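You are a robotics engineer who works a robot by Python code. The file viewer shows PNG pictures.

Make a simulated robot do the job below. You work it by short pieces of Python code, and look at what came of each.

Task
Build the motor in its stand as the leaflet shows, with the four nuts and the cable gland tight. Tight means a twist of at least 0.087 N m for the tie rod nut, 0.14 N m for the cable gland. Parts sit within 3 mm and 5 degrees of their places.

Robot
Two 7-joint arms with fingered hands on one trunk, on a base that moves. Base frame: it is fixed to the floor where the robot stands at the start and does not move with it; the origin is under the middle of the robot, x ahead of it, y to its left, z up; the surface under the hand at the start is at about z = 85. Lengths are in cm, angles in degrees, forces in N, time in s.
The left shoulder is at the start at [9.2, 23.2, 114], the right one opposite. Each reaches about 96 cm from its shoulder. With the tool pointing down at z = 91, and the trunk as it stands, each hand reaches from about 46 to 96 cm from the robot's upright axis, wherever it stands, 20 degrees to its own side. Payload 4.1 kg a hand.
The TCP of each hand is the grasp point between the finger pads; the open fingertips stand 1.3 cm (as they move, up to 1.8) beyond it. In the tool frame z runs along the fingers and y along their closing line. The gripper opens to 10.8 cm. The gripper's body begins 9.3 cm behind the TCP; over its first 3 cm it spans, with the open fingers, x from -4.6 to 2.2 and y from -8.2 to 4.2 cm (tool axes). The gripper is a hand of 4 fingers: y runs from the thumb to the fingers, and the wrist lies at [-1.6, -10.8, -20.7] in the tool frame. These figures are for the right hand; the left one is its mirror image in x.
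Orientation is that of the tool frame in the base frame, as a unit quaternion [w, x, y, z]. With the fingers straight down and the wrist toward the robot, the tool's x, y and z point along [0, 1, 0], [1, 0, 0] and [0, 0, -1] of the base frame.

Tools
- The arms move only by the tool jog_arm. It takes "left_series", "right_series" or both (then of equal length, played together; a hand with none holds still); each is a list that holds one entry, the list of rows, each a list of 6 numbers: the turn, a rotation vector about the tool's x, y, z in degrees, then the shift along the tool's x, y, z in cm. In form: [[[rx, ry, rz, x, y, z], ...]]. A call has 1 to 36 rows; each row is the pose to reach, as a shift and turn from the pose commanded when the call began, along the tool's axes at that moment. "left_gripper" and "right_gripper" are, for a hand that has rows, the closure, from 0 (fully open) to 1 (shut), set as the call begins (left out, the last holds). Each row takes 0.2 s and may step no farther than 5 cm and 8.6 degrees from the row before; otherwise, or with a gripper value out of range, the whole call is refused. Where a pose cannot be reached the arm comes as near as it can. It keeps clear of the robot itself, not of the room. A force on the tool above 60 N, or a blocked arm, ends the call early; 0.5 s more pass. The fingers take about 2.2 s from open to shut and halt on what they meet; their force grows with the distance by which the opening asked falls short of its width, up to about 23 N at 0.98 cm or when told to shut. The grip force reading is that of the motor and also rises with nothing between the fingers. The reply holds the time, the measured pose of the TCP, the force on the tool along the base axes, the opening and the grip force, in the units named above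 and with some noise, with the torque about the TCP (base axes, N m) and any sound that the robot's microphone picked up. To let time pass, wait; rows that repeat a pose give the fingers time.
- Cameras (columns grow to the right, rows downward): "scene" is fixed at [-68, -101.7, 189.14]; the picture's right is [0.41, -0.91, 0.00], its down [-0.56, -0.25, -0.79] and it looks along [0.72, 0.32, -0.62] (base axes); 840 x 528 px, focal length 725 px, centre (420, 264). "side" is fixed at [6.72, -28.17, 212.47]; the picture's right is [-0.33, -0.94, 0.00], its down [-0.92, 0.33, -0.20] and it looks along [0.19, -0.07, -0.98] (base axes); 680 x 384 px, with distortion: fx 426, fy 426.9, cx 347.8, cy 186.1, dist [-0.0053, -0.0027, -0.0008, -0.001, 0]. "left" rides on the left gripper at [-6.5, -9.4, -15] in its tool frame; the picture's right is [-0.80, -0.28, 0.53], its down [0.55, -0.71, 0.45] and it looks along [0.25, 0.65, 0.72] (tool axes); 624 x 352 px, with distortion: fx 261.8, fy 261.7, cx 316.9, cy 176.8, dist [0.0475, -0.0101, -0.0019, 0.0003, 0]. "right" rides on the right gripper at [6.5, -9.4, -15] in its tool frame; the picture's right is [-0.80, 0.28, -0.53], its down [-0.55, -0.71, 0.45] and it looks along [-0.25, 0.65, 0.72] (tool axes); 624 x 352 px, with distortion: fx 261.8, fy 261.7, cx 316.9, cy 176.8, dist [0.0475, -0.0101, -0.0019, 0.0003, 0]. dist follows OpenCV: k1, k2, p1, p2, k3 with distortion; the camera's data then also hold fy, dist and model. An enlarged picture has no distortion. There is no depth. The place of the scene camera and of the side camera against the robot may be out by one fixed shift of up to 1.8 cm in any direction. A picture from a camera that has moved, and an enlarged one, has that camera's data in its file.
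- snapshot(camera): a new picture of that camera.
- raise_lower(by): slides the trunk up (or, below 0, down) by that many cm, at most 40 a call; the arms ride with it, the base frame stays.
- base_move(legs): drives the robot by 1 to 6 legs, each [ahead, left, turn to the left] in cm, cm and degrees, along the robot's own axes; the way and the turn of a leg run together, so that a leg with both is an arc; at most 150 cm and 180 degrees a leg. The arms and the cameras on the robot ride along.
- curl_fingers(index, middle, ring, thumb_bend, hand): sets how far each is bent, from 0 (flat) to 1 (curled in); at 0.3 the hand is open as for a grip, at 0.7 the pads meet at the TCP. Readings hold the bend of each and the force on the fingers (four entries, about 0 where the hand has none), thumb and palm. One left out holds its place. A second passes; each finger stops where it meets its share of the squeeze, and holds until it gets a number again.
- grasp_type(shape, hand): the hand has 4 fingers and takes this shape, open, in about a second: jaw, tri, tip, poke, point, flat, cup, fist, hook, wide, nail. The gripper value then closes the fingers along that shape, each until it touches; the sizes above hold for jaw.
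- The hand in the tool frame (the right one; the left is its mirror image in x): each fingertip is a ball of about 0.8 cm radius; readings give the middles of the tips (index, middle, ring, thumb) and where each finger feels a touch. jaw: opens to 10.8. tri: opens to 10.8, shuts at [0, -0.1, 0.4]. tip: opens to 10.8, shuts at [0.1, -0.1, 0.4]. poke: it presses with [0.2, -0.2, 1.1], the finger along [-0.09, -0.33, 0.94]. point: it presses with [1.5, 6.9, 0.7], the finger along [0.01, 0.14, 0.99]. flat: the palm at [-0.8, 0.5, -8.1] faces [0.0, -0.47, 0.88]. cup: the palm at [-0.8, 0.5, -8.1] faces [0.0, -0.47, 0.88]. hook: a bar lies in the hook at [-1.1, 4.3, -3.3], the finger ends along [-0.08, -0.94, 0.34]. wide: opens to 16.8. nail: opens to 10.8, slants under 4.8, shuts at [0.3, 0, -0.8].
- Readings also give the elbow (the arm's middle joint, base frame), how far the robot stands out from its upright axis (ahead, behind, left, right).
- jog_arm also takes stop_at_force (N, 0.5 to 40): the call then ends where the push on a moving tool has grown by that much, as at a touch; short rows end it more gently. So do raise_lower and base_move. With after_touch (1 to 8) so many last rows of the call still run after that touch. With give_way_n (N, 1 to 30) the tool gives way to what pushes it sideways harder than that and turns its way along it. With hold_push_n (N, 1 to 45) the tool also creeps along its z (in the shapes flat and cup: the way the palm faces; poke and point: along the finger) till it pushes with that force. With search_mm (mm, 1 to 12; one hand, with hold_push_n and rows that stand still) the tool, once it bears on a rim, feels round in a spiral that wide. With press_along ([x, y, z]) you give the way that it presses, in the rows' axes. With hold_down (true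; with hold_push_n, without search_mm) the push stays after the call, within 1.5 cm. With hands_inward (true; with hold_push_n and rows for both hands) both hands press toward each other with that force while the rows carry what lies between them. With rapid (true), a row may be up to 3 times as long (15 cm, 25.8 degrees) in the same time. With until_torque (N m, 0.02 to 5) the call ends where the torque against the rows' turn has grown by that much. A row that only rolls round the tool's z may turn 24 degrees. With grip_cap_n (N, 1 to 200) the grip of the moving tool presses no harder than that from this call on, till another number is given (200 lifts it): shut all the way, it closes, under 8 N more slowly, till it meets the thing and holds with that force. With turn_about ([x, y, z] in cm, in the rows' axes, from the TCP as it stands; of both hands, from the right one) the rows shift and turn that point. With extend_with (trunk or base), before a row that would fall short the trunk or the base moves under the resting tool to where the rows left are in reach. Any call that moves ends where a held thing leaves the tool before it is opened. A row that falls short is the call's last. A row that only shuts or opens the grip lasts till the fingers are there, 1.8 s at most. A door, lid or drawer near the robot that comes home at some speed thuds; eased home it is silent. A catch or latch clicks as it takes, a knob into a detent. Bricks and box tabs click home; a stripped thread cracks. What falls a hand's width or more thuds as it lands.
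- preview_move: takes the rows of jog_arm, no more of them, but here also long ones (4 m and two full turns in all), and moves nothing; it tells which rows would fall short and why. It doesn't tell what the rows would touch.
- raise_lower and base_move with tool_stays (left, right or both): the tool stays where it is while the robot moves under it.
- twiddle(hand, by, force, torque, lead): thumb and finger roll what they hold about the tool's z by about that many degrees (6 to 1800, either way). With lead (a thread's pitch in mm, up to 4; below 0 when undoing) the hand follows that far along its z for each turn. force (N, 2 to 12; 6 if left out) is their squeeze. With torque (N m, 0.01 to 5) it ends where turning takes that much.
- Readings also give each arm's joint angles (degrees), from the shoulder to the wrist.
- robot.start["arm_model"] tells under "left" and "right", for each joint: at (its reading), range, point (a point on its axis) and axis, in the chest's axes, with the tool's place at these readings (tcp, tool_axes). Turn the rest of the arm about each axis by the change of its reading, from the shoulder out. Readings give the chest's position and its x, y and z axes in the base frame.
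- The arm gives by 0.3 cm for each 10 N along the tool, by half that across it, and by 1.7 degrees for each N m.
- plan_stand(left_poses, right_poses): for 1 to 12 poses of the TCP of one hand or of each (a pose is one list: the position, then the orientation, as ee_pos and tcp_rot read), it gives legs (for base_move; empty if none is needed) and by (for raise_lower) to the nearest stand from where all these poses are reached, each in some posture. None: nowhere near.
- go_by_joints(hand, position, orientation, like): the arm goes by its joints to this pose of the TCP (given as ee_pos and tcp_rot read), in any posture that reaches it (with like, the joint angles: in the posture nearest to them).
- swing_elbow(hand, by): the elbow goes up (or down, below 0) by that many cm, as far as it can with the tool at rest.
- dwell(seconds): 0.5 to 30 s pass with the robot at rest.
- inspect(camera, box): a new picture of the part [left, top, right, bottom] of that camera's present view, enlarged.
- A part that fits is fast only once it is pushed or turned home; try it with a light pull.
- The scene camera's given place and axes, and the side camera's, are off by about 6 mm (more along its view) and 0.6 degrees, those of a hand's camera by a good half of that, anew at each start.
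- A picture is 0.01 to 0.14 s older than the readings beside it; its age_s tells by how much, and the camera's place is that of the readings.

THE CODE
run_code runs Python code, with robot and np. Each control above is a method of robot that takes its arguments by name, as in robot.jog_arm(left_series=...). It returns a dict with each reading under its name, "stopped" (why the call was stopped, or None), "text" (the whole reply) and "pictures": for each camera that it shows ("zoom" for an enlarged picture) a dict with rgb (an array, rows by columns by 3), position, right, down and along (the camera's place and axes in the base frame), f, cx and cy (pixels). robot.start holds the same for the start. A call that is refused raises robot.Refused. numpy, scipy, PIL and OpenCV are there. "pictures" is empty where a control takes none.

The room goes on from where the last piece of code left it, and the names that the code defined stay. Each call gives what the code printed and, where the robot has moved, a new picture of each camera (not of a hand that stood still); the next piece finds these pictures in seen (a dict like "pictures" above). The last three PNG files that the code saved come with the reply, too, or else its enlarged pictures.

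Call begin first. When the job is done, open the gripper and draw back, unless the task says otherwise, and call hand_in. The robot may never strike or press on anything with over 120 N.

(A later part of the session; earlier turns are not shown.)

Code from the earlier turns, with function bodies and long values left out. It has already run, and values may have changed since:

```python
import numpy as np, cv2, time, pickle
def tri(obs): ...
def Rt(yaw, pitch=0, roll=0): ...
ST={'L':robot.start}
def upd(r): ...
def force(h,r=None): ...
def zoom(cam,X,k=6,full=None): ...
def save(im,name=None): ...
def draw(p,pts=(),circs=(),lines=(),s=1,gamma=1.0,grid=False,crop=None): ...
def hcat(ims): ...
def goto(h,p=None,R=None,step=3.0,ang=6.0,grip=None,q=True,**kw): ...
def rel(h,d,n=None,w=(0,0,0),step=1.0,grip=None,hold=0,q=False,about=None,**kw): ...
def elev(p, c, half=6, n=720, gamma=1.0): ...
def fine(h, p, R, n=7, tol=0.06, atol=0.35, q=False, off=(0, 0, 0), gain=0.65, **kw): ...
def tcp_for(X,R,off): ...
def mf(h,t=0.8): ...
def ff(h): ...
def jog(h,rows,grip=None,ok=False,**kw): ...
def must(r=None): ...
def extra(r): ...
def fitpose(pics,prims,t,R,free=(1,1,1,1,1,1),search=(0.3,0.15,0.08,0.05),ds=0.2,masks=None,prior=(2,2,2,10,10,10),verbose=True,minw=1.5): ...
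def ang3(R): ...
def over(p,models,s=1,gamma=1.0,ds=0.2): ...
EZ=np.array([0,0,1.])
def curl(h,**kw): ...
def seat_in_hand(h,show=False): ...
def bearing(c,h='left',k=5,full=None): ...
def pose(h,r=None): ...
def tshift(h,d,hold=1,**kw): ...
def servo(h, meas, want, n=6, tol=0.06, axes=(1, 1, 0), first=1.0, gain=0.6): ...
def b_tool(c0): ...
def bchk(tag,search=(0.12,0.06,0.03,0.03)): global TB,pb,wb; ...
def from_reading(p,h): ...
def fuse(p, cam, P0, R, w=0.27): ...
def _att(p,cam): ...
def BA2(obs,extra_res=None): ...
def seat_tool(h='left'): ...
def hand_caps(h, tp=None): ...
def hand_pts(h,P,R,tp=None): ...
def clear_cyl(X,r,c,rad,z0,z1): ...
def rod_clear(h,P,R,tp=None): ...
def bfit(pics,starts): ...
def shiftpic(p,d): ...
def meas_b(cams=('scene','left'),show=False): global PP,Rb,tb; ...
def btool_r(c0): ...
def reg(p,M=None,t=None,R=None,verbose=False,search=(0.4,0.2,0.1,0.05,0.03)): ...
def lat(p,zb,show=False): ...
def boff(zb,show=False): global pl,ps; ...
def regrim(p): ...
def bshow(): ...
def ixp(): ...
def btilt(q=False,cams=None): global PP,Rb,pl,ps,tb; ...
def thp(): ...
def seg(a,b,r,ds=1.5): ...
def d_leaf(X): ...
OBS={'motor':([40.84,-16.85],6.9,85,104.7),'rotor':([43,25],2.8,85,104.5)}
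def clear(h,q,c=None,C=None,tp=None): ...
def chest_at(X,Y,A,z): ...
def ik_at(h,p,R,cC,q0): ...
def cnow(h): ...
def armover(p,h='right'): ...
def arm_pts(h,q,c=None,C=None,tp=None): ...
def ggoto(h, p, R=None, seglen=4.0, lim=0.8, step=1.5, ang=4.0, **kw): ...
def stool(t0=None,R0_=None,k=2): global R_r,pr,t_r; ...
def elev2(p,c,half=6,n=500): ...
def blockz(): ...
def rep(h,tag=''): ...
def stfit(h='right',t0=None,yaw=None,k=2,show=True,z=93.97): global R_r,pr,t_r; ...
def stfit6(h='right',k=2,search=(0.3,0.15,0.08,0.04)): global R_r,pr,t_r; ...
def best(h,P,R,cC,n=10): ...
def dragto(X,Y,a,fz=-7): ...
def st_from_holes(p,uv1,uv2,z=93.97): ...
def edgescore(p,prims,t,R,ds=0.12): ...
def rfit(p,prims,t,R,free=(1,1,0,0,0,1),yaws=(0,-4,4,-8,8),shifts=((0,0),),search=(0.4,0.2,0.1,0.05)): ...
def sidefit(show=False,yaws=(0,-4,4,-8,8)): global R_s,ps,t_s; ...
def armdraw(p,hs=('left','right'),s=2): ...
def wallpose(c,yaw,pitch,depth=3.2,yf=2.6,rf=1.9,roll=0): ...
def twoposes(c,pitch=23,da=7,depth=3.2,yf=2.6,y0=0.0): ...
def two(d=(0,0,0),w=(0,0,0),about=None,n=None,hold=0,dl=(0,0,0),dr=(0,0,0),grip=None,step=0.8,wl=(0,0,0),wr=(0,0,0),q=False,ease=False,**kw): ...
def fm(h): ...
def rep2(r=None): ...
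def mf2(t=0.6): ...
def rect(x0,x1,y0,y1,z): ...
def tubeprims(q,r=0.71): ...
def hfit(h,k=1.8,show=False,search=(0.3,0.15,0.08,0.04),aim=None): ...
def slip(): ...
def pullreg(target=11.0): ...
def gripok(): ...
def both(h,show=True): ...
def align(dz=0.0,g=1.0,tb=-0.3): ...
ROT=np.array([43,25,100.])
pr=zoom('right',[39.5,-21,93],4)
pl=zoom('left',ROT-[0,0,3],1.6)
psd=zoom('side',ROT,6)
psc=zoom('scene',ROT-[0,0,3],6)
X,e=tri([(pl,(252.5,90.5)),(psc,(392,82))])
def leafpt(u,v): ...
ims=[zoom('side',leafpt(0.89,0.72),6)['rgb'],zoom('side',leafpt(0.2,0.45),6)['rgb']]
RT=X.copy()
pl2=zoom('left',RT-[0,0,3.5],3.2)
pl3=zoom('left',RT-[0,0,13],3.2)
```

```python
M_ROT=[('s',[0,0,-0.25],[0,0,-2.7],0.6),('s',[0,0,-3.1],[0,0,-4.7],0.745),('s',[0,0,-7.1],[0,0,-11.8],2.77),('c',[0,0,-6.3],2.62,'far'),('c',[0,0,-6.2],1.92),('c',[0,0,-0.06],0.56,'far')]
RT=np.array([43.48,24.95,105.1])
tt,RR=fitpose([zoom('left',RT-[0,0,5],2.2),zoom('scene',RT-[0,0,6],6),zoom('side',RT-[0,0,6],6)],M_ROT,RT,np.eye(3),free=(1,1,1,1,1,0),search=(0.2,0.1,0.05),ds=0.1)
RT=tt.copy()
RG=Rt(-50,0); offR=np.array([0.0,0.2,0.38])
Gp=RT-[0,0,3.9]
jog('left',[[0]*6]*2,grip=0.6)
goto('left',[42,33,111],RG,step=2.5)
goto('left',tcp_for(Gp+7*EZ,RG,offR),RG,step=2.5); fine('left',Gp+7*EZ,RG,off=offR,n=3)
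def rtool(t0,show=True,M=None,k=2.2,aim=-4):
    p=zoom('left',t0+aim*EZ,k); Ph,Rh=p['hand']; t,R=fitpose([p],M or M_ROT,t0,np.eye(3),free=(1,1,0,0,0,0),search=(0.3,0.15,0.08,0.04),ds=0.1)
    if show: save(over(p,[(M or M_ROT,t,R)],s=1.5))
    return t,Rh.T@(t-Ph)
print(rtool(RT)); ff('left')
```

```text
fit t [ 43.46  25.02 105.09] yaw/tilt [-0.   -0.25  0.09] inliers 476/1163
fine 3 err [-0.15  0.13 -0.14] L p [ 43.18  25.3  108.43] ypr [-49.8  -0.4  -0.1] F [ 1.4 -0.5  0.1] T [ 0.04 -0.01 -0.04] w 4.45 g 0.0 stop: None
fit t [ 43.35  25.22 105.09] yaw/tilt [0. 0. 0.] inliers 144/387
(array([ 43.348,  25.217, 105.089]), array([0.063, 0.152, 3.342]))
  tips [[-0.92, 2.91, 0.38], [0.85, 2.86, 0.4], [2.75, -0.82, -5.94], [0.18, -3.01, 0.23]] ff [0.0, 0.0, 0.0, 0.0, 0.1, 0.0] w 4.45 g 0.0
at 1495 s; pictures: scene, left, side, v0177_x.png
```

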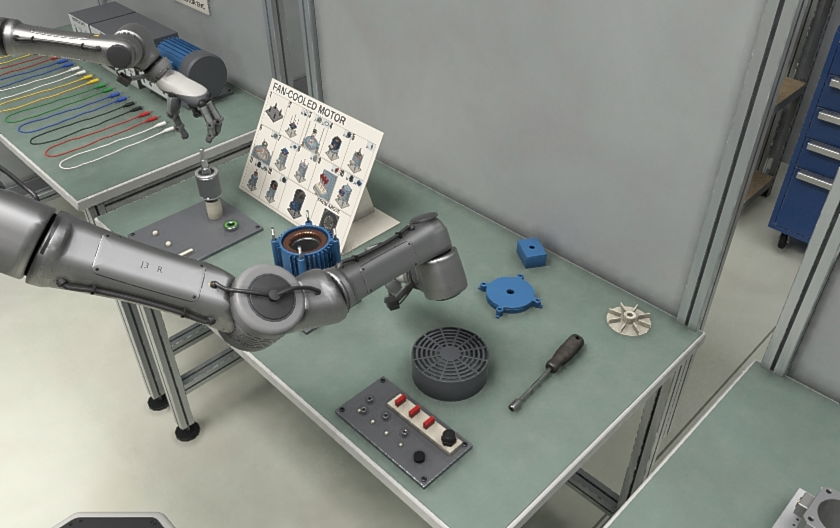

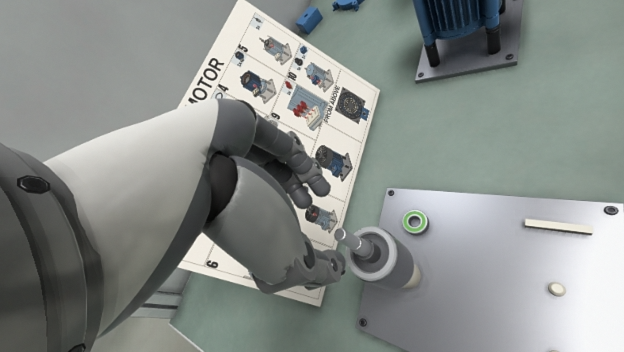

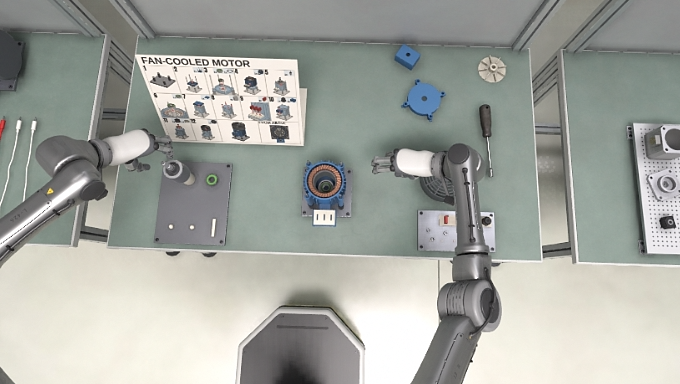

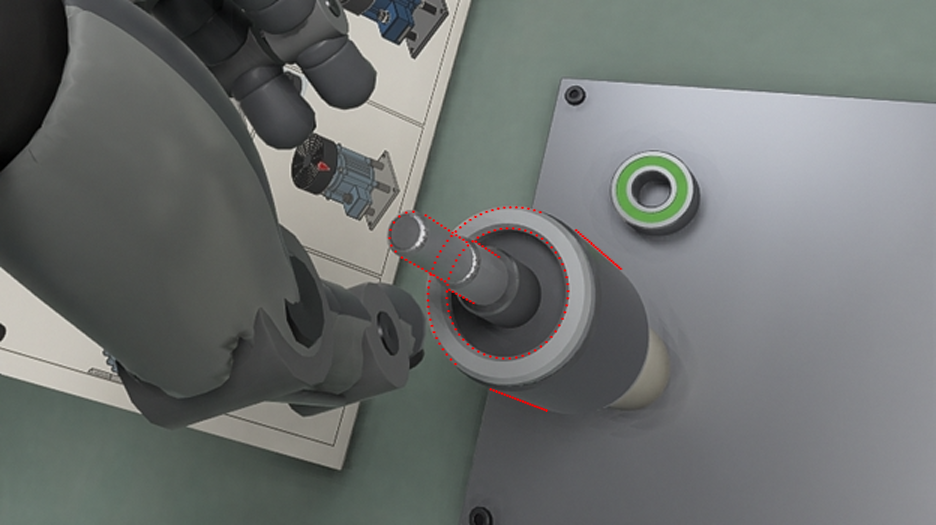

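```python
r=rel('left',[0,0,-6.9],n=10,stop_at_force=4); must(r)
tl_,s=rtool(np.array([43.38,25.15,105.09]),show=False); print(s)
tshift('left',[s[0]-0.0,s[1]-0.2,0]); tl_,s=rtool(tl_,show=False); print(s)
r=jog('left',[[0]*6]*12,grip=1.0,grip_cap_n=5,ok=True); rep('left'); ff('left'); print(extra(r))
r=jog('left',[[0]*6]*6,grip=1.0,grip_cap_n=200,ok=True); rep('left'); ff('left'); print(extra(r))
print(mf('left',1.0)); ff('left')
tl_,s=rtool(tl_); print(s)
```

```text
L p [ 43.28  25.28 101.6 ] ypr [-49.8  -0.4  -0.1] F [0.4 0.7 0.4] T [ 0.02 -0.02 -0.04] w 4.45 g 0.1 stop: None
fit t [ 43.46  25.13 105.09] yaw/tilt [0. 0. 0.] inliers 147/387
[ 0.059  0.188 -3.49 ]
fit t [ 43.42  25.07 105.09] yaw/tilt [0. 0. 0.] inliers 155/387
[-0.036  0.226 -3.574]
 L [ 43.26  25.22 101.52] [-49.8  -0.4  -0.1] F [ 0.4  0.4 -1. ] T [-0.02  0.   -0.05] ff [1.3, 2.2, 0.0, 0.0, 3.0, 0.1] w 0.72 t 1503.4 
  tips [[-0.91, 1.18, 0.42], [1.0, 1.12, 0.35], [2.74, -0.76, -6.6], [-0.02, -1.2, 0.45]] ff [1.3, 2.2, 0.0, 0.0, 3.0, 0.1] w 0.72 g 3.2
left_touch: [[-0.57, 0.75, 0.44], [0.6, 0.64, 0.52], -, [-0.03, -0.61, 0.35]]
 L [ 43.43  25.49 101.5 ] [-49.7  -0.3   0.1] F [ 0.4  2.4 -0.6] T [-0.07  0.04  0.01] ff [11.8, 9.6, 0.1, 0.0, 15.9, 0.1] w 0.46 t 1505.1 
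  tips [[-1.14, 1.11, 0.39], [1.13, 0.33, 0.18], [2.73, -0.43, -7.13], [-0.12, -0.95, 0.13]] ff [11.8, 9.6, 0.1, 0.0, 15.9, 0.1] w 0.46 g 23.2
left_touch: [[-0.82, 0.78, 0.4], [0.57, 0.41, 0.12], -, [-0.18, -0.27, 0.24]]
[0.221 4.112 0.25 ]
  tips [[-1.12, 1.25, 0.54], [1.12, 0.04, 0.04], [2.73, -0.43, -7.13], [-0.07, -0.72, 0.31]] ff [16.2, 13.5, 0.0, 0.0, 18.3, 0.1] w 0.23 g 22.7
fit t [ 43.41  25.14 105.09] yaw/tilt [0. 0. 0.] inliers 99/388
[-0.159  0.459 -3.605]
at 1506 s; pictures: scene, left, side, v0178_x.png
```

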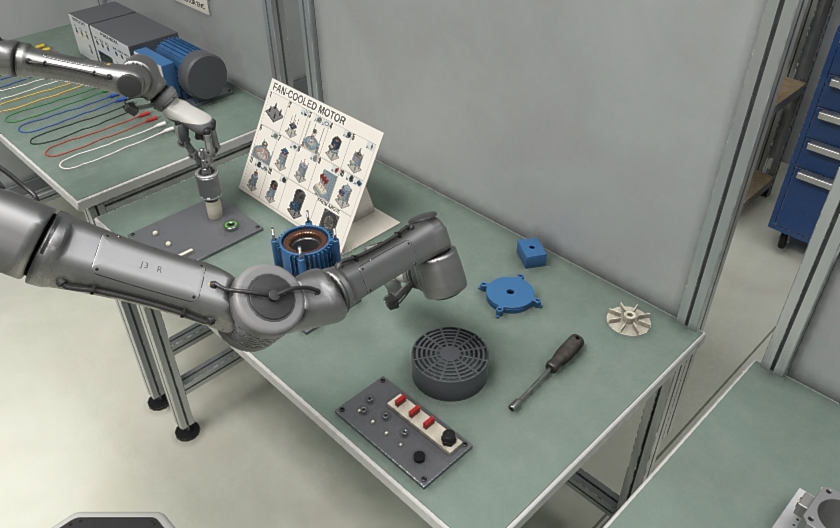

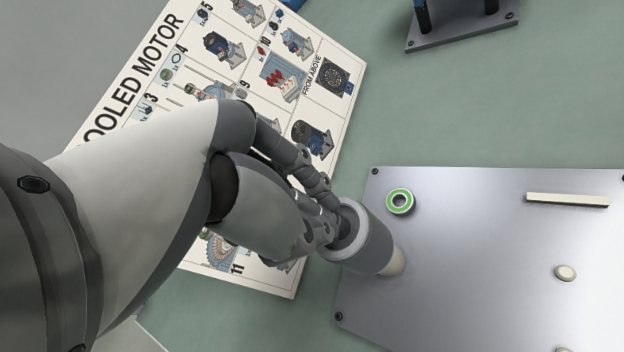

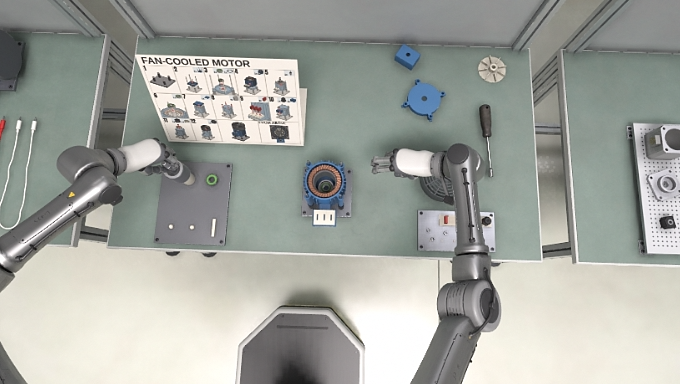

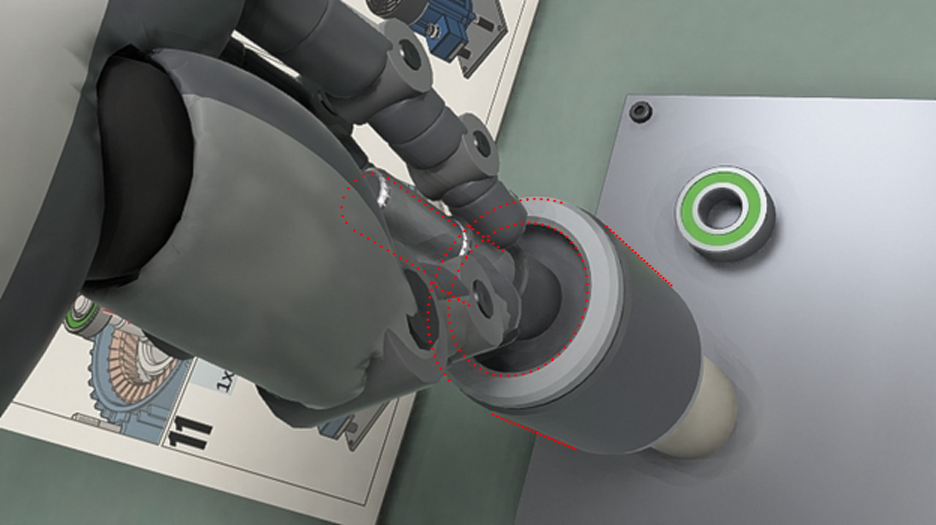

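```python
for i in range(3): f=mf('left',1.0); ff('left')
print(extra(ST['L']),f)
rel('left',[0,0.12,0],n=1,q=True,ok=True)
for i in range(3):
    r=rel('left',[0,0,0.4],n=2,hold=1,q=True,ok=True); rep('left')
ff('left')
def rz(show=False):
    global tl_
    ps_=zoom('scene',tl_-[0,0,8],6); t,R=fitpose([ps_],M_ROT[2:5]+[('c',[0,0,-12.0],2.75,'near')],tl_,np.eye(3),free=(1,1,1,0,0,0),search=(0.5,0.25,0.1,0.05),ds=0.1,prior=(.1,.1,2,1,1,1),verbose=False)
    if show: save(over(ps_,[(M_ROT,t,R)]))
    tl_=t; return t
tl_=np.array([43.46,25.05,105.1+pose('left')[0][2]-101.5])
for i in range(4): f=mf('left',2.0); print(f,rz(i==3),pose('left')[0][2],ST['L']['left_finger forces'])
ff('left')
```

```text
tips [[-1.16, 1.19, 0.5], [1.12, 0.04, 0.04], [2.73, -0.43, -7.13], [-0.07, -0.72, 0.31]] ff [15.9, 12.7, 0.1, 0.0, 18.7, 0.0] w 0.28 g 23.1
  tips [[-1.16, 1.19, 0.5], [1.12, 0.04, 0.04], [2.73, -0.43, -7.13], [-0.07, -0.72, 0.31]] ff [15.8, 12.7, 0.1, 0.0, 18.5, 0.0] w 0.24 g 23.2
  tips [[-1.16, 1.19, 0.5], [1.12, 0.04, 0.04], [2.73, -0.43, -7.13], [-0.07, -0.72, 0.31]] ff [15.9, 12.6, 0.0, 0.0, 18.3, 0.0] w 0.24 g 22.7
left_touch: [[-0.76, 0.96, 0.57], [0.63, 0.56, -0.23], -, [-0.08, -0.16, 0.18]] [-0.961  5.405  0.03 ]
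 L [ 43.21  25.58 101.45] [-49.8  -0.4  -0.4] F [-0.2  2.7 -5.9] T [-0.07  0.08 -0.05] ff [19.5, 16.7, 0.1, 0.0, 16.9, 0.1] w 0.09 t 1510.9 
 L [ 43.15  25.52 102.1 ] [-49.8  -0.4  -0.4] F [-13.4   4.1  -2.8] T [-0.13  0.21 -0.11] ff [5.3, 0.0, 0.0, 0.0, 14.7, 0.0] w 0.01 t 1512.0 
 L [ 43.09  25.56 103.05] [-49.8  -0.4  -0.1] F [-9.2  6.6  0.6] T [ 0.02  0.06 -0.09] ff [0.0, 0.7, 0.0, 0.0, 0.0, 0.1] w 0.01 t 1513.1 
  tips [[-0.96, 0.28, 0.33], [1.09, -0.7, -0.16], [2.66, -0.51, -6.93], [-0.17, -0.08, 0.13]] ff [0.0, 0.7, 0.0, 0.0, 0.0, 0.1] w 0.01 g 22.8
[-11.847   5.693   1.41 ] [ 45.315  28.298 104.864] 102.97 [0.3, 6.9, 0.0, 0.1, 0.1, 0.0]
[-12.305   5.881   1.33 ] [ 45.31   28.28  104.874] 102.97 [0.2, 7.0, 0.1, 0.1, 0.0, 0.1]
[-12.177   5.994   1.24 ] [ 45.301  28.262 104.887] 102.97 [0.1, 7.1, 0.0, 0.0, 0.0, 0.0]
[-12.305   6.02    1.41 ] [ 45.299  28.258 104.888] 102.97 [0.1, 7.0, 0.1, 0.1, 0.0, 0.0]
  tips [[-0.77, 0.43, 0.42], [1.09, -0.7, -0.16], [2.63, -0.5, -7.06], [-0.24, 0.03, 0.11]] ff [0.1, 7.0, 0.1, 0.1, 0.0, 0.0] w 0.01 g 23.1
at 1521 s; pictures: scene, left, side, v0179_x.png
```

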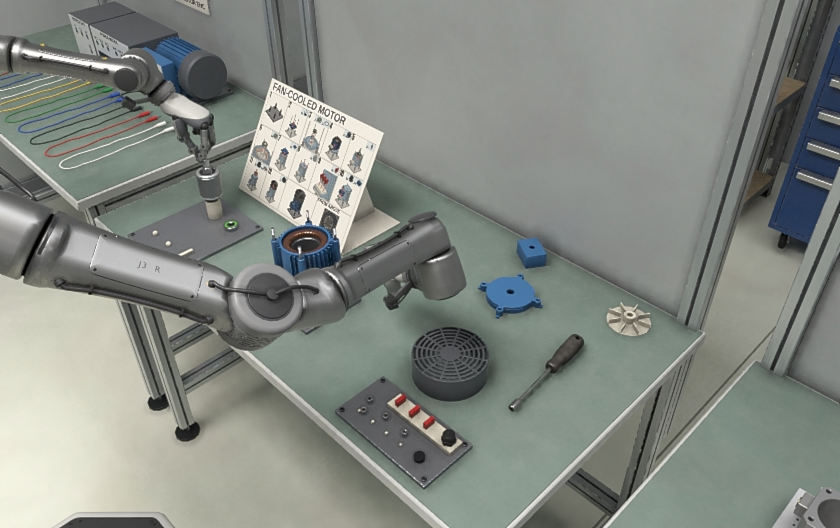

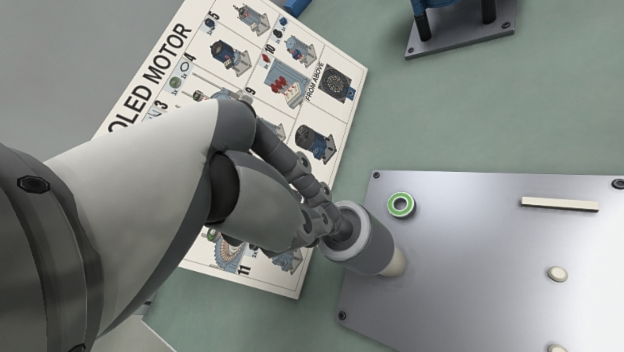

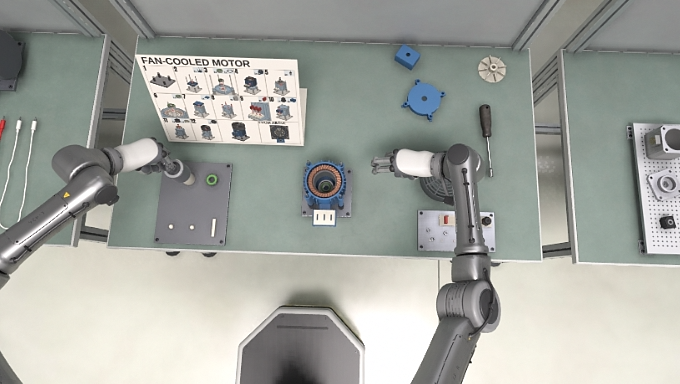

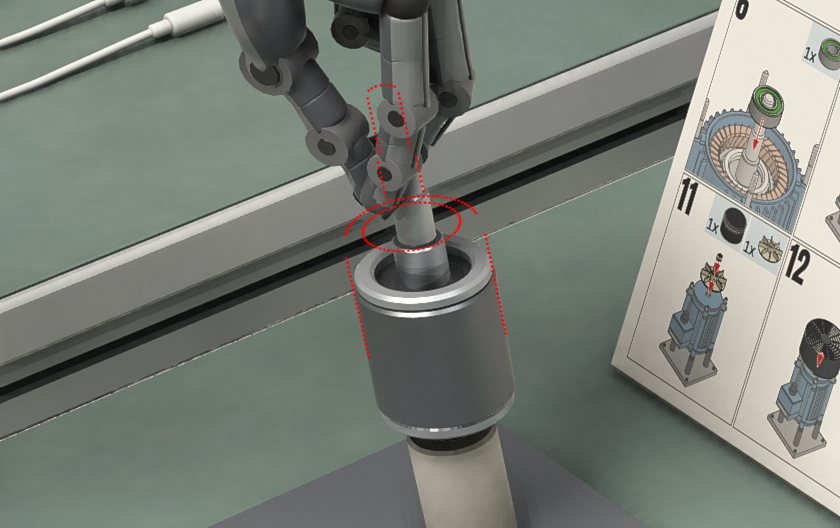

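```python
for i in range(4):
    f=force('left'); f[2]=0
    if np.linalg.norm(f)<2: break
    rel('left',f/np.linalg.norm(f)*min(0.5,np.linalg.norm(f)/25),n=1,hold=1,q=True,ok=True); rep('left')
r=rel('left',[-0.3,0.15,5],n=8,stop_at_force=6); rep('left')
upd(robot.grasp_type(shape='tip',hand='left')); jog('left',[[0]*6]*6,grip=0.62,ok=True); ff('left')
tl_,s=rtool(np.array([43.4,25.1,105.09])); print(s)
```

```text
L [ 42.76  25.7  103.06] [-49.8  -0.2  -0.1] F [-4.2  3.1 -0.6] T [-0.01  0.09 -0.03] ff [0.1, 2.8, 0.0, 0.0, 0.1, 0.0] w 0.01 t 1522.0 
 L [ 42.74  25.73 103.09] [-49.8  -0.1   0. ] F [-2.1  1.6 -0.2] T [-0.01  0.08 -0.03] ff [0.0, 2.8, 0.0, 0.0, 0.0, 0.0] w 0.01 t 1522.9 
 L [ 42.56  26.07 102.98] [-49.5  -0.3  -0.5] F [2.6 5.8 3.3] T [-0.26  0.64  0.17] ff [37.8, 41.3, 0.0, 0.0, 21.4, 0.0] w 0.01 t 1523.8 
 L [ 42.71  26.17 102.94] [-49.7  -0.5  -0.3] F [-0.6  3.   2.5] T [0.01 0.23 0.06] ff [13.4, 20.7, 0.0, 0.0, 21.2, 0.0] w 0.01 t 1524.7 
L p [ 42.37  26.12 103.17] ypr [-49.7  -1.1  -1.2] F [-5.9  1.5  0.9] T [-0.33  0.68 -0.01] w 0.01 g 22.9 stop: stopped in row 3 (left hand): the force on the tool changed by as much as was asked; the commanded pose now lies on the row's line, as far along as the tool got
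    left_touch: [[-0.65, 1.04, 0.63], [0.54, 1.75, -1.57], -, -] | stopped in row 3 (left hand): the force on the tool changed by as much as was asked; the commanded pose now lies on the row's line, as far along as the tool got
 L [ 42.37  26.12 103.17] [-49.7  -1.1  -1.2] F [-5.9  1.5  0.9] T [-0.33  0.68 -0.01] ff [66.6, 38.5, 0.1, 0.0, 0.0, 0.0] w 0.01 t 1525.8 stopped in row 3 (left hand): the force on the tool changed by as much as was asked; the commanded pose now lies on the row's line, as far along as the tool got
  tips [[0.0, 2.81, 0.45], [0.95, -0.44, -5.04], [2.71, -0.75, -6.02], [0.3, -2.95, 0.31]] ff [0.0, 0.0, 0.1, 0.0, 0.1, 0.1] w 4.12 g 0.0
fit t [ 43.42  25.11 105.09] yaw/tilt [0. 0. 0.] inliers 181/387
[-0.122  1.269 -1.959]
at 1530 s; pictures: scene, left, side, v0180_x.png
```

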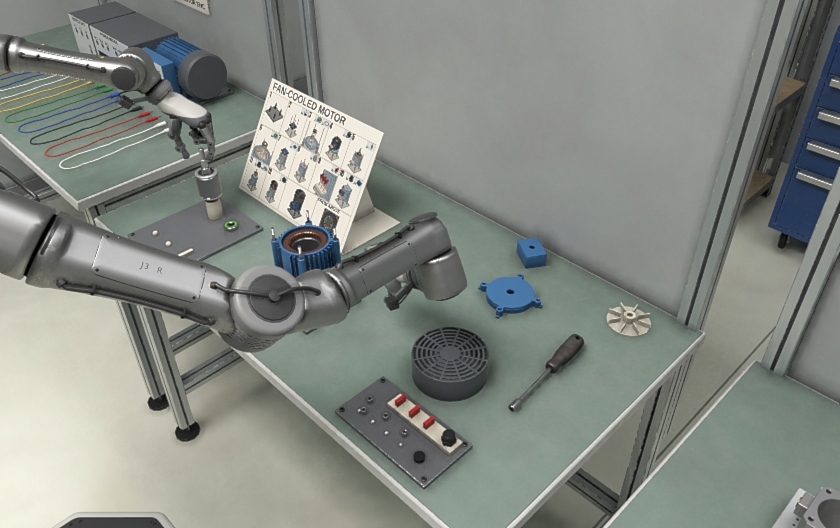

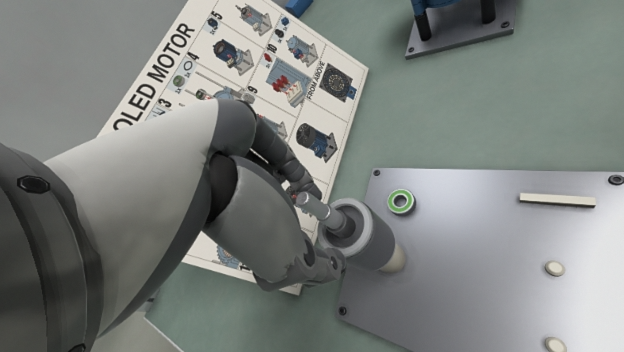

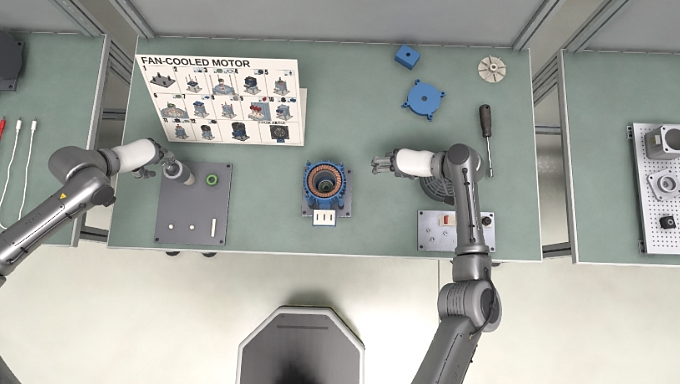

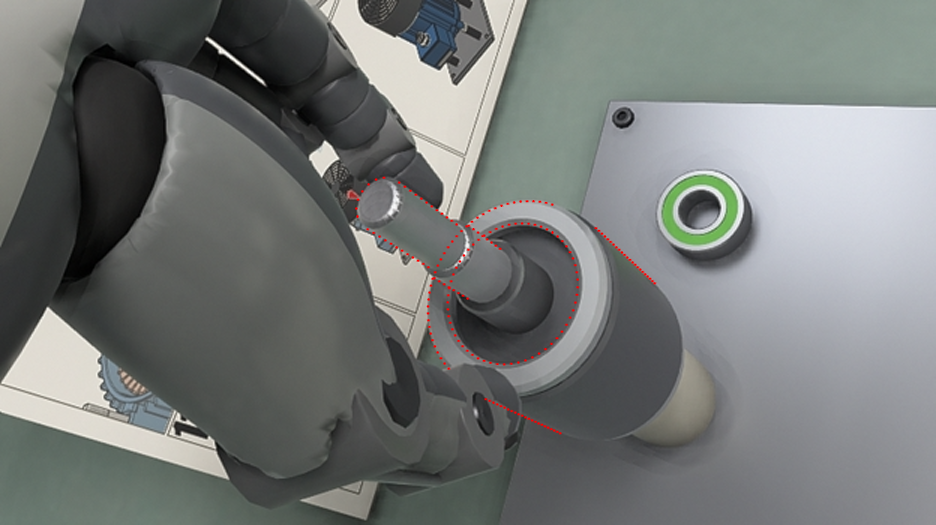

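```python
RT=np.array([43.42,25.10,105.09]); Gp=RT-[0,0,4.1]; offR=np.array([0.0,0.0,0.38])
fine('left',Gp+1.5*EZ,RG,off=offR,n=3); fine('left',Gp,RG,off=offR,n=4)
tl_,s=rtool(RT,show=False); print(s)
if np.linalg.norm(s[:2])>0.08: tshift('left',[s[0],s[1],0]); tl_,s=rtool(RT,show=False); print(s)
r=jog('left',[[0]*6]*12,grip=1.0,grip_cap_n=5,ok=True); rep('left'); ff('left'); print(extra(r)); print(mf('left'))
```

```text
fine 3 err [-0.17  0.06  0.04] L p [ 43.25  25.16 102.91] ypr [-50.1   0.2  -0.3] F [-0.2 -0.7 -0.8] T [0.02 0.01 0.02] w 4.12 g 0.0 stop: None
fine 4 err [ 0.06 -0.19 -0.01] L p [ 43.48  24.92 101.36] ypr [-50.    0.1  -0.2] F [8.4 2.2 2.7] T [-0.08  0.26 -0.03] w 4.18 g 0.1 stop: None
fit t [ 43.23  24.97 105.09] yaw/tilt [0. 0. 0.] inliers 139/387
[-0.147 -0.202 -3.696]
fit t [ 43.15  25.15 105.09] yaw/tilt [0. 0. 0.] inliers 128/387
[-0.106 -0.086 -3.619]
 L [ 43.24  25.08 101.35] [-50.    0.1  -0.2] F [9.4 2.1 1.5] T [-0.09  0.22 -0.04] ff [6.7, 6.8, 0.0, 0.0, 4.6, 0.1] w 0.72 t 1538.4 
  tips [[-0.13, 1.18, 0.44], [0.94, -0.05, -5.62], [2.7, -0.51, -6.89], [0.06, -1.52, 0.29]] ff [6.7, 6.8, 0.0, 0.0, 4.6, 0.1] w 0.72 g 4.8
left_touch: [[-0.08, 0.64, 0.43], [0.36, 0.11, -3.69], -, [-0.01, -0.82, 0.36]]
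[9.62  1.197 1.32 ]
at 1539 s; pictures: scene, left, side, 3598_zoom.png, 3601_zoom.png
```

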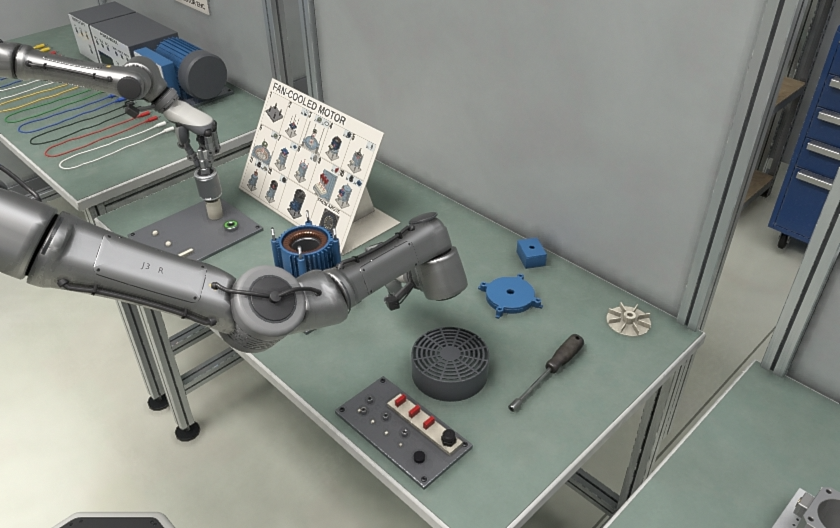

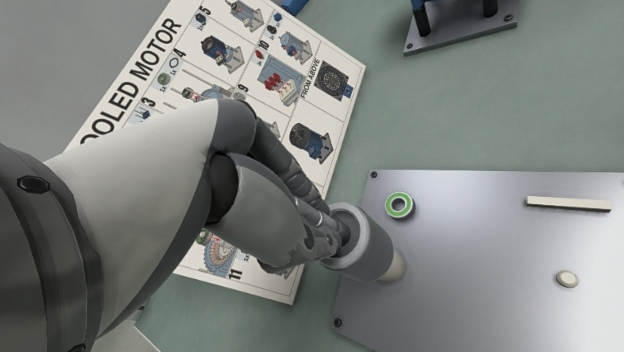

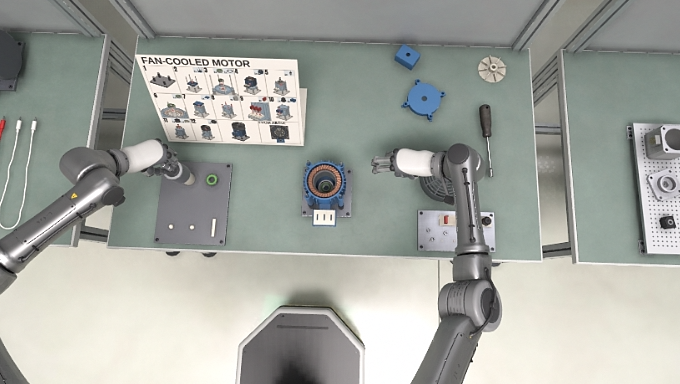

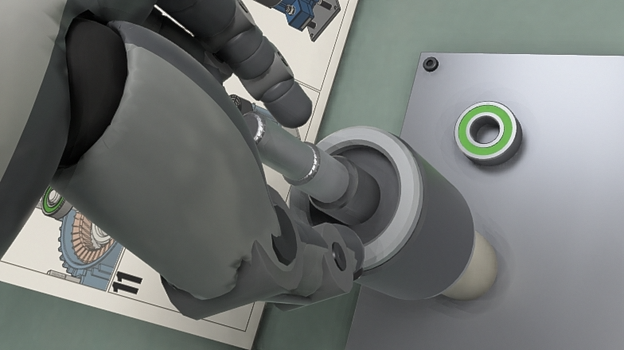

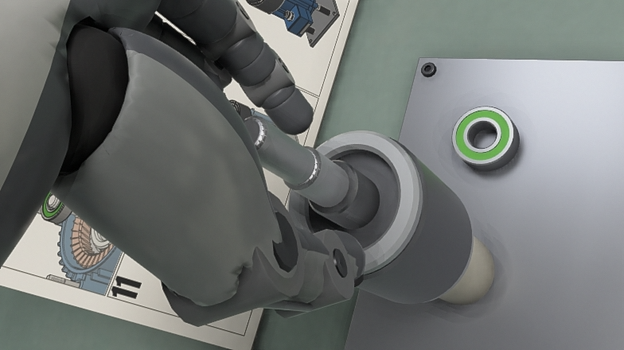

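```python
r=jog('left',[[0]*6]*6,grip=0.62,ok=True); rel('left',[0.15,0.1,1.6],n=3,q=True,ok=True); rep('left')
RG=Rt(-50,0,-15)
fine('left',Gp+1.5*EZ,RG,off=offR,n=3); r=rel('left',[0,0,-1.5],n=5,stop_at_force=3); must(r); fine('left',Gp,RG,off=offR,n=3)
def rgrip():
    global tl_
    tl_,s=rtool(RT,show=False); P,R=pose('left'); u=R.T@EZ; return s+u*(0.38-s[2])/u[2]
s=rgrip(); print(s)
if np.linalg.norm(s[:2])>0.08: tshift('left',[s[0],s[1],0]); print(rgrip())
r=jog('left',[[0]*6]*12,grip=1.0,grip_cap_n=5,ok=True); rep('left'); ff('left'); print(extra(r)); print(mf('left')); print(rgrip())
```

```text
L [ 43.02  25.01 102.84] [-50.2   0.1   0.1] F [-0.4 -0.5 -1. ] T [ 0.02  0.01 -0.01] ff [0.1, 0.0, 0.0, 0.0, 0.1, 0.1] w 4.19 t 1544.0 
fine 3 err [-0.08 -0.1  -0.05] L p [ 43.41  25.06 102.81] ypr [-49.7  -0.1 -14.9] F [ 0.8 -0.3 -0.3] T [0.01 0.   0.03] w 4.19 g 0.0 stop: None
L p [ 43.5   25.15 101.32] ypr [-49.7  -0.1 -14.9] F [ 0.2 -0.2 -0.2] T [-0.01 -0.01  0.02] w 4.19 g 0.0 stop: None
fine 0 err [ 0.   -0.01 -0.04] L p [ 43.5   25.15 101.32] ypr [-49.7  -0.1 -14.9] F [ 0.2 -0.2 -0.2] T [-0.01 -0.01  0.02] w 4.19 g 0.0 stop: None
fit t [ 43.55  25.15 105.09] yaw/tilt [0. 0. 0.] inliers 154/387
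[0.142 0.026 0.38 ]
fit t [ 43.45  25.12 105.09] yaw/tilt [0. 0. 0.] inliers 141/387
[-0.049 -0.098  0.38 ]
 L [ 43.59  25.17 101.25] [-49.7  -0.1 -14.9] F [ 0.7 -0.3 -0.3] T [-0.    0.04 -0.01] ff [4.7, 0.1, 0.0, 0.0, 4.6, 0.0] w 1.09 t 1552.2 
  tips [[-0.07, 1.18, 0.43], [0.92, -0.25, -6.15], [2.72, -0.55, -6.9], [0.02, -1.41, 0.24]] ff [4.7, 0.1, 0.0, 0.0, 4.6, 0.0] w 1.09 g 5.0
left_touch: [[-0.09, 0.7, 0.47], -, -, [0.01, -0.77, 0.28]]
[ 0.669 -0.654 -0.14 ]
fit t [ 43.44  25.16 105.09] yaw/tilt [0. 0. 0.] inliers 163/387
[-0.022 -0.118  0.38 ]
at 1553 s; pictures: scene, left, side, 3612_zoom.png, 3615_zoom.png, 3619_zoom.png
```

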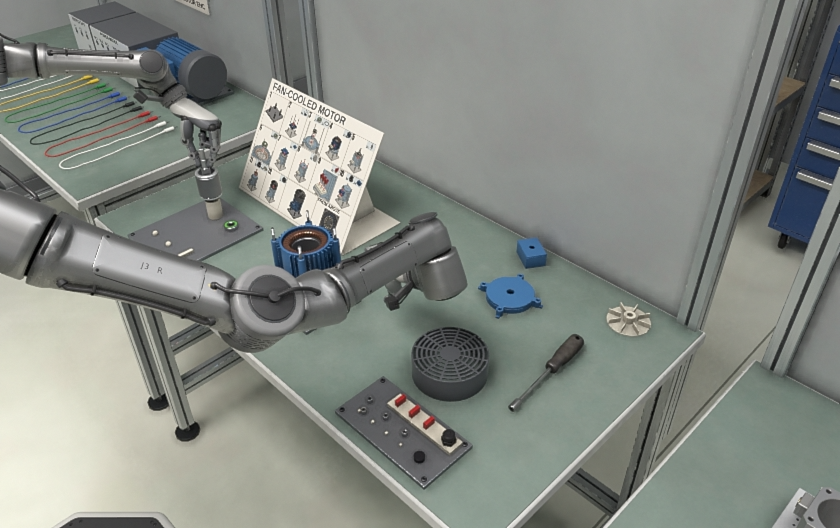

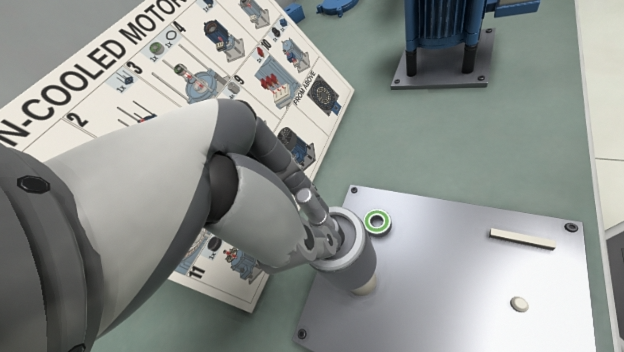

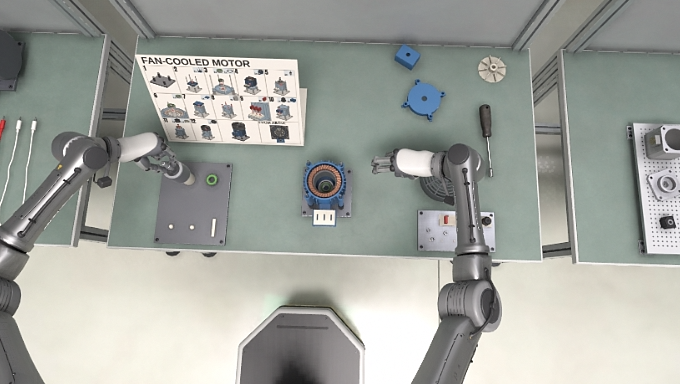

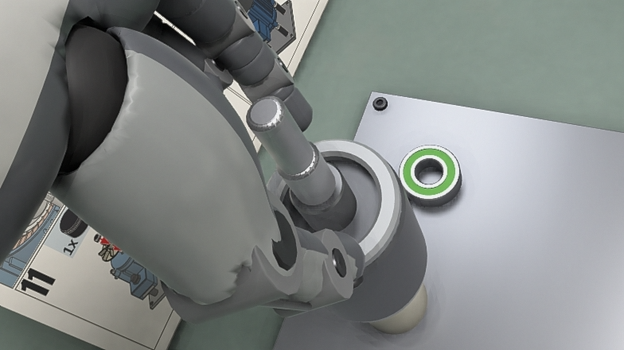

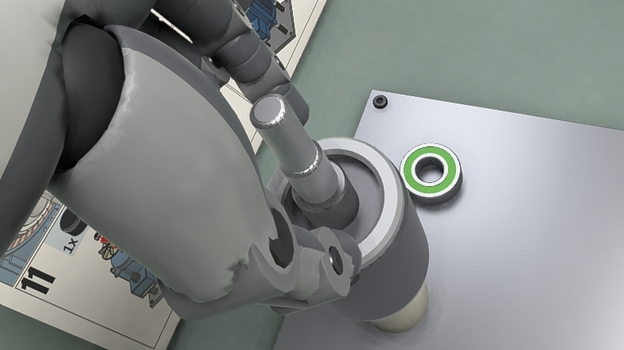

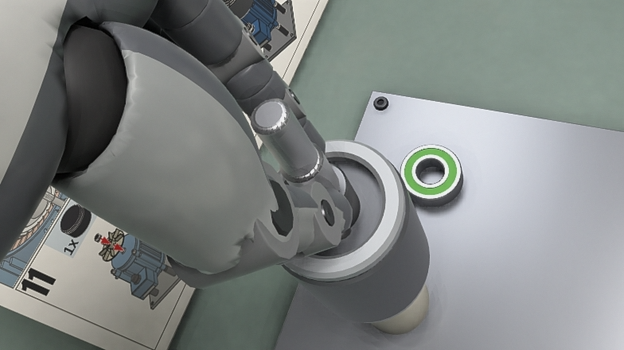

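```python
r=jog('left',[[0]*6]*6,grip=1.0,grip_cap_n=200,ok=True); rep('left'); ff('left'); print(extra(r)); must(r)
for i in range(3):
    r=rel('left',[0,0,0.45],n=2,hold=1,q=True,ok=True); rep('left'); must(r)
P,R=pose('left'); RREL=[R.T@(np.array([43.44,25.13,105.09+P[2]-101.3])-P),R.T]
M_RH=M_ROT+[('c',[0,0,-2.95],0.72,'near')]
def rfitL(show=False,M=None,k=2.5,aim=-3.5):
    P,R=pose('left'); p=zoom('left',P+R@RREL[0]+aim*EZ,k); Ph,Rh=p['hand']
    t,Rr=fitpose([p],M or M_RH,Ph+Rh@RREL[0],Rh@RREL[1],free=(1,1,1,1,1,0),search=(0.25,0.12,0.06,0.03),ds=0.08,verbose=False)
    RREL[0]=Rh.T@(t-Ph); RREL[1]=Rh.T@Rr; u=RREL[1][:,2]; g=RREL[0]+u*(0.38-RREL[0][2])/u[2]
    print('  top',np.round(t,2),'tilt',np.round(ang3(Rr)[1:],1),'at tips',np.round(g[:2],2),'top above tips',round((RREL[0]-g)@u,2),'F',np.round(force('left'),1),ST['L']['left_finger forces'],'t',ST['L']['clock'])
    if show: save(over(p,[(M or M_RH,t,Rr)],s=1.5))
    return t,Rr,p
rfitL()
for i in range(5): f=mf('left',3); rfitL(i==4)
print(f); ff('left')
```

```text
L [ 43.26  24.83 101.2 ] [-49.8  -0.  -15.3] F [-9.  -6.   0.5] T [-0.    0.03  0.03] ff [18.9, 0.0, 0.1, 0.0, 19.6, 0.1] w 0.8 t 1554.7 
  tips [[-0.2, 0.9, 0.4], [0.81, -0.36, -6.36], [2.67, -0.52, -6.98], [0.0, -1.13, 0.22]] ff [18.9, 0.0, 0.1, 0.0, 19.6, 0.1] w 0.8 g 22.9
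left_touch: [[0.07, 0.58, 0.3], -, -, [0.15, -0.55, 0.18]]
 L [ 43.1   24.9  101.41] [-50.   -0.4 -15.3] F [-11.3  -7.2  -3.8] T [-0.06  0.08 -0.01] ff [0.0, 3.6, 0.0, 0.1, 0.0, 0.0] w 0.54 t 1555.8 
 L [ 43.19  24.78 102.1 ] [-49.9  -0.2 -15.2] F [-6.7 -5.1  1.8] T [-0.03  0.05  0.04] ff [8.7, 5.5, 0.0, 0.0, 4.4, 0.0] w 0.21 t 1556.9 
 L [ 43.14  24.83 102.42] [-49.9  -0.4 -15.3] F [-11.4  -4.9  -1.7] T [-0.05  0.05  0.02] ff [0.0, 0.0, 0.0, 0.0, 0.0, 0.0] w 0.0 t 1558.0 
  top [ 42.73  25.35 106.62] tilt [-4.5  1.2] at tips [ 0.35 -0.35] top above tips 4.64 F [-11.4  -4.9  -1.7] [0.0, 0.0, 0.0, 0.0, 0.0, 0.0] t 1558.0
  top [ 42.53  25.47 106.81] tilt [-5.1  1.9] at tips [ 0.29 -0.49] top above tips 4.82 F [-12.   -5.1  -2. ] [0.0, 0.0, 0.0, 0.1, 0.0, 0.0] t 1561.0
  top [ 42.53  25.48 106.83] tilt [-5.   1.9] at tips [ 0.28 -0.51] top above tips 4.84 F [-11.3  -5.3  -1.8] [0.0, 0.1, 0.0, 0.0, 0.0, 0.0] t 1564.0
  top [ 42.51  25.51 106.87] tilt [-4.8  2. ] at tips [ 0.27 -0.54] top above tips 4.88 F [-12.2  -5.3  -2.1] [0.1, 0.0, 0.1, 0.1, 0.0, 0.1] t 1567.0
  top [ 42.52  25.52 106.9 ] tilt [-4.6  2. ] at tips [ 0.27 -0.55] top above tips 4.9 F [-13.2  -4.6  -2.1] [0.1, 0.0, 0.0, 0.1, 0.0, 0.1] t 1570.0
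  top [ 42.52  25.53 106.89] tilt [-4.7  2.2] at tips [ 0.27 -0.55] top above tips 4.9 F [-13.4  -5.3  -2.1] [0.0, 0.0, 0.1, 0.1, 0.0, 0.0] t 1573.0
[-12.624  -5.007  -1.49 ]
  tips [[-0.28, -0.2, 0.15], [0.93, -0.18, -6.31], [2.73, -0.36, -7.14], [-0.13, -0.92, 0.3]] ff [0.0, 0.0, 0.1, 0.1, 0.0, 0.0] w 0.0 g 22.7
at 1573 s; pictures: scene, left, side, v0181_x.png
```

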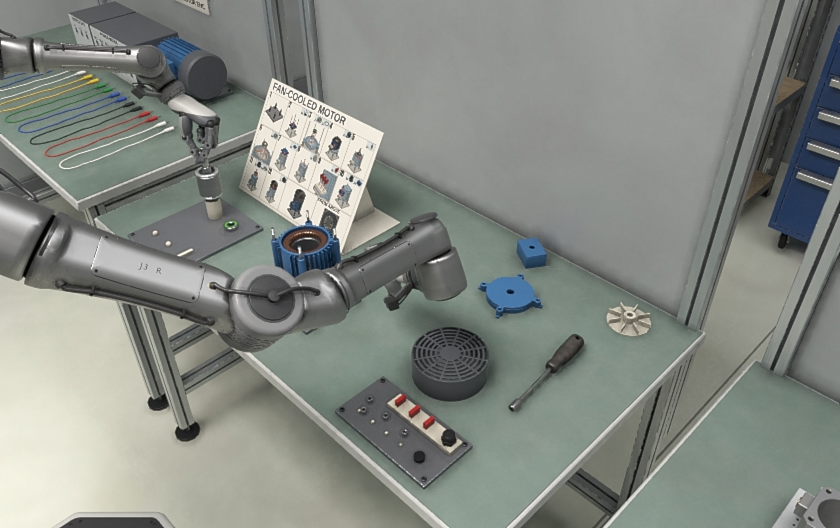

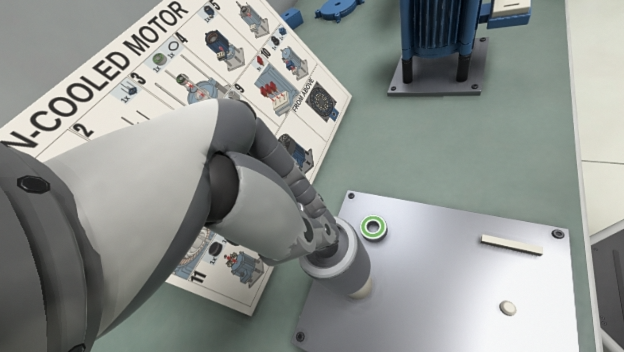

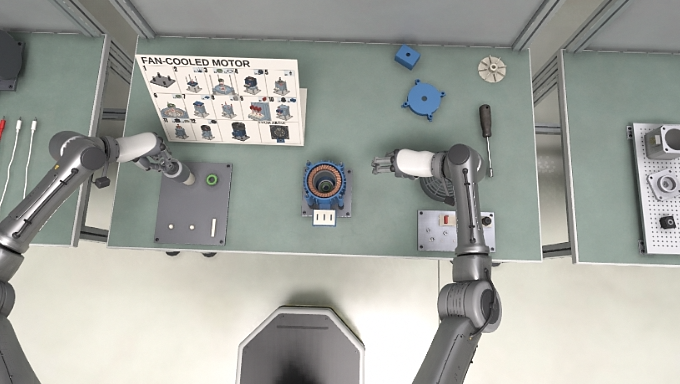

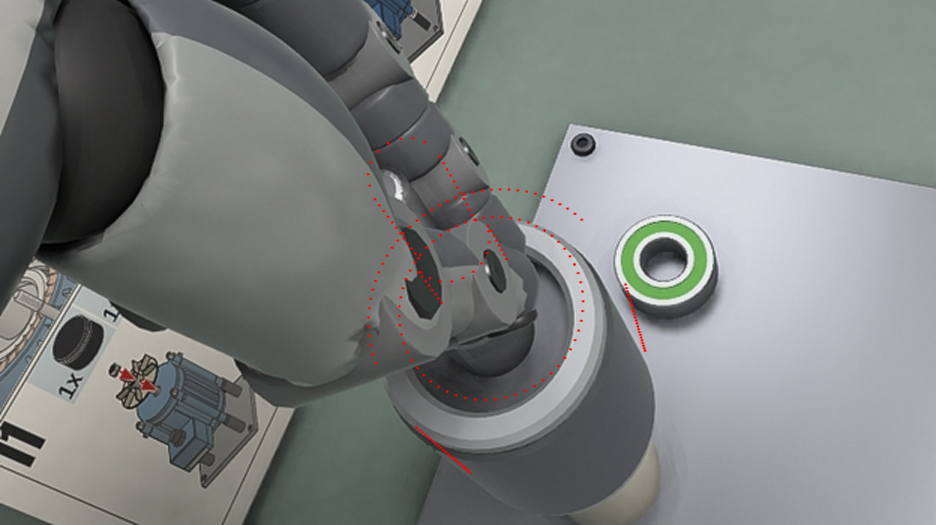

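```python
r=jog('left',[[0]*6]*6,grip=0.6,ok=True); rep('left')
r=rel('left',[0,0,5],n=5,stop_at_force=6); must(r)
upd(robot.grasp_type(shape='nail',hand='left')); jog('left',[[0]*6]*8,grip=0.74,grip_cap_n=5,ok=True); ff('left')
RG=Rt(-50,0,-20); offN=np.array([-0.2,0,-0.4]); Gp=RT-[0,0,3.9]
fine('left',Gp+5*EZ,RG,off=offN,n=3); r=rel('left',[0,0,-5],n=10,stop_at_force=3); print(extra(r)); must(r); fine('left',Gp,RG,off=offN,n=3)
def rgrip(z=0.38):
    global tl_
    tl_,s=rtool(RT,show=False); P,R=pose('left'); u=R.T@EZ; return s+u*(z-s[2])/u[2]
print(rgrip(-0.4))
r=jog('left',[[0]*6]*10,grip=1.0,grip_cap_n=4,ok=True); rep('left'); ff('left'); print(extra(r)); print(mf('left')); print(rgrip(-0.4))
save(zoom('scene',RT-[0,0,3],6)['rgb']); save(draw(zoom('left',RT-[0,0,3.5],5),s=1.5))
```

```text
L [ 43.09  24.83 102.57] [-49.9  -0.4 -15.4] F [ 0.1 -1.1 -0.9] T [0.   0.02 0.  ] ff [0.1, 0.0, 0.1, 0.1, 0.1, 0.1] w 4.53 t 1576.4 
L p [ 43.65  25.19 107.6 ] ypr [-49.9  -0.3 -14.9] F [ 0.8 -0.1 -0.7] T [ 0.01 -0.01  0.  ] w 4.53 g 0.0 stop: None
  tips [[-0.12, 2.22, -0.78], [0.9, -0.34, -5.08], [2.74, -0.81, -5.93], [-0.03, -2.32, -0.93]] ff [0.1, 0.0, 0.0, 0.0, 0.0, 0.1] w 2.96 g 0.1
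fine 3 err [0.02 0.07 0.02] L p [ 43.48  25.2  105.77] ypr [-49.9   0.  -20.1] F [1.1 0.2 0.2] T [ 0.02  0.02 -0.03] w 2.96 g 0.1 stop: None
L p [ 43.37  25.13 100.74] ypr [-49.9   0.  -20.1] F [-0.3 -0.1 -0.1] T [-0.01 -0.03  0.01] w 2.96 g 0.0 stop: None

fine 3 err [0.05 0.06 0.02] L p [ 43.51  25.2  100.77] ypr [-50.1  -0.1 -20. ] F [ 0.  -0.6 -0.7] T [ 0.02 -0.    0.01] w 2.96 g 0.0 stop: None
fit t [ 43.31  25.21 105.09] yaw/tilt [0. 0. 0.] inliers 116/387
[-0.235 -0.158 -0.4  ]
 L [ 43.52  25.22 100.75] [-50.    0.1 -20. ] F [-0.5  1.2  0.1] T [0.   0.   0.01] ff [3.9, 0.1, 0.0, 0.0, 4.7, 0.1] w 0.89 t 1592.8 
  tips [[-0.25, 1.2, -0.73], [0.87, -0.35, -5.97], [2.7, -0.71, -6.67], [-0.14, -1.37, -0.93]] ff [3.9, 0.1, 0.0, 0.0, 4.7, 0.1] w 0.89 g 4.2
left_touch: [[-0.25, 0.68, -0.75], -, -, [-0.32, -0.81, -0.77]]
[0.15  1.032 0.2  ]
fit t [ 43.36  25.18 105.09] yaw/tilt [0. 0. 0.] inliers 131/387
[-0.247 -0.103 -0.4  ]
at 1594 s; pictures: scene, left, side, v0182_x.png, v0183_x.png
```

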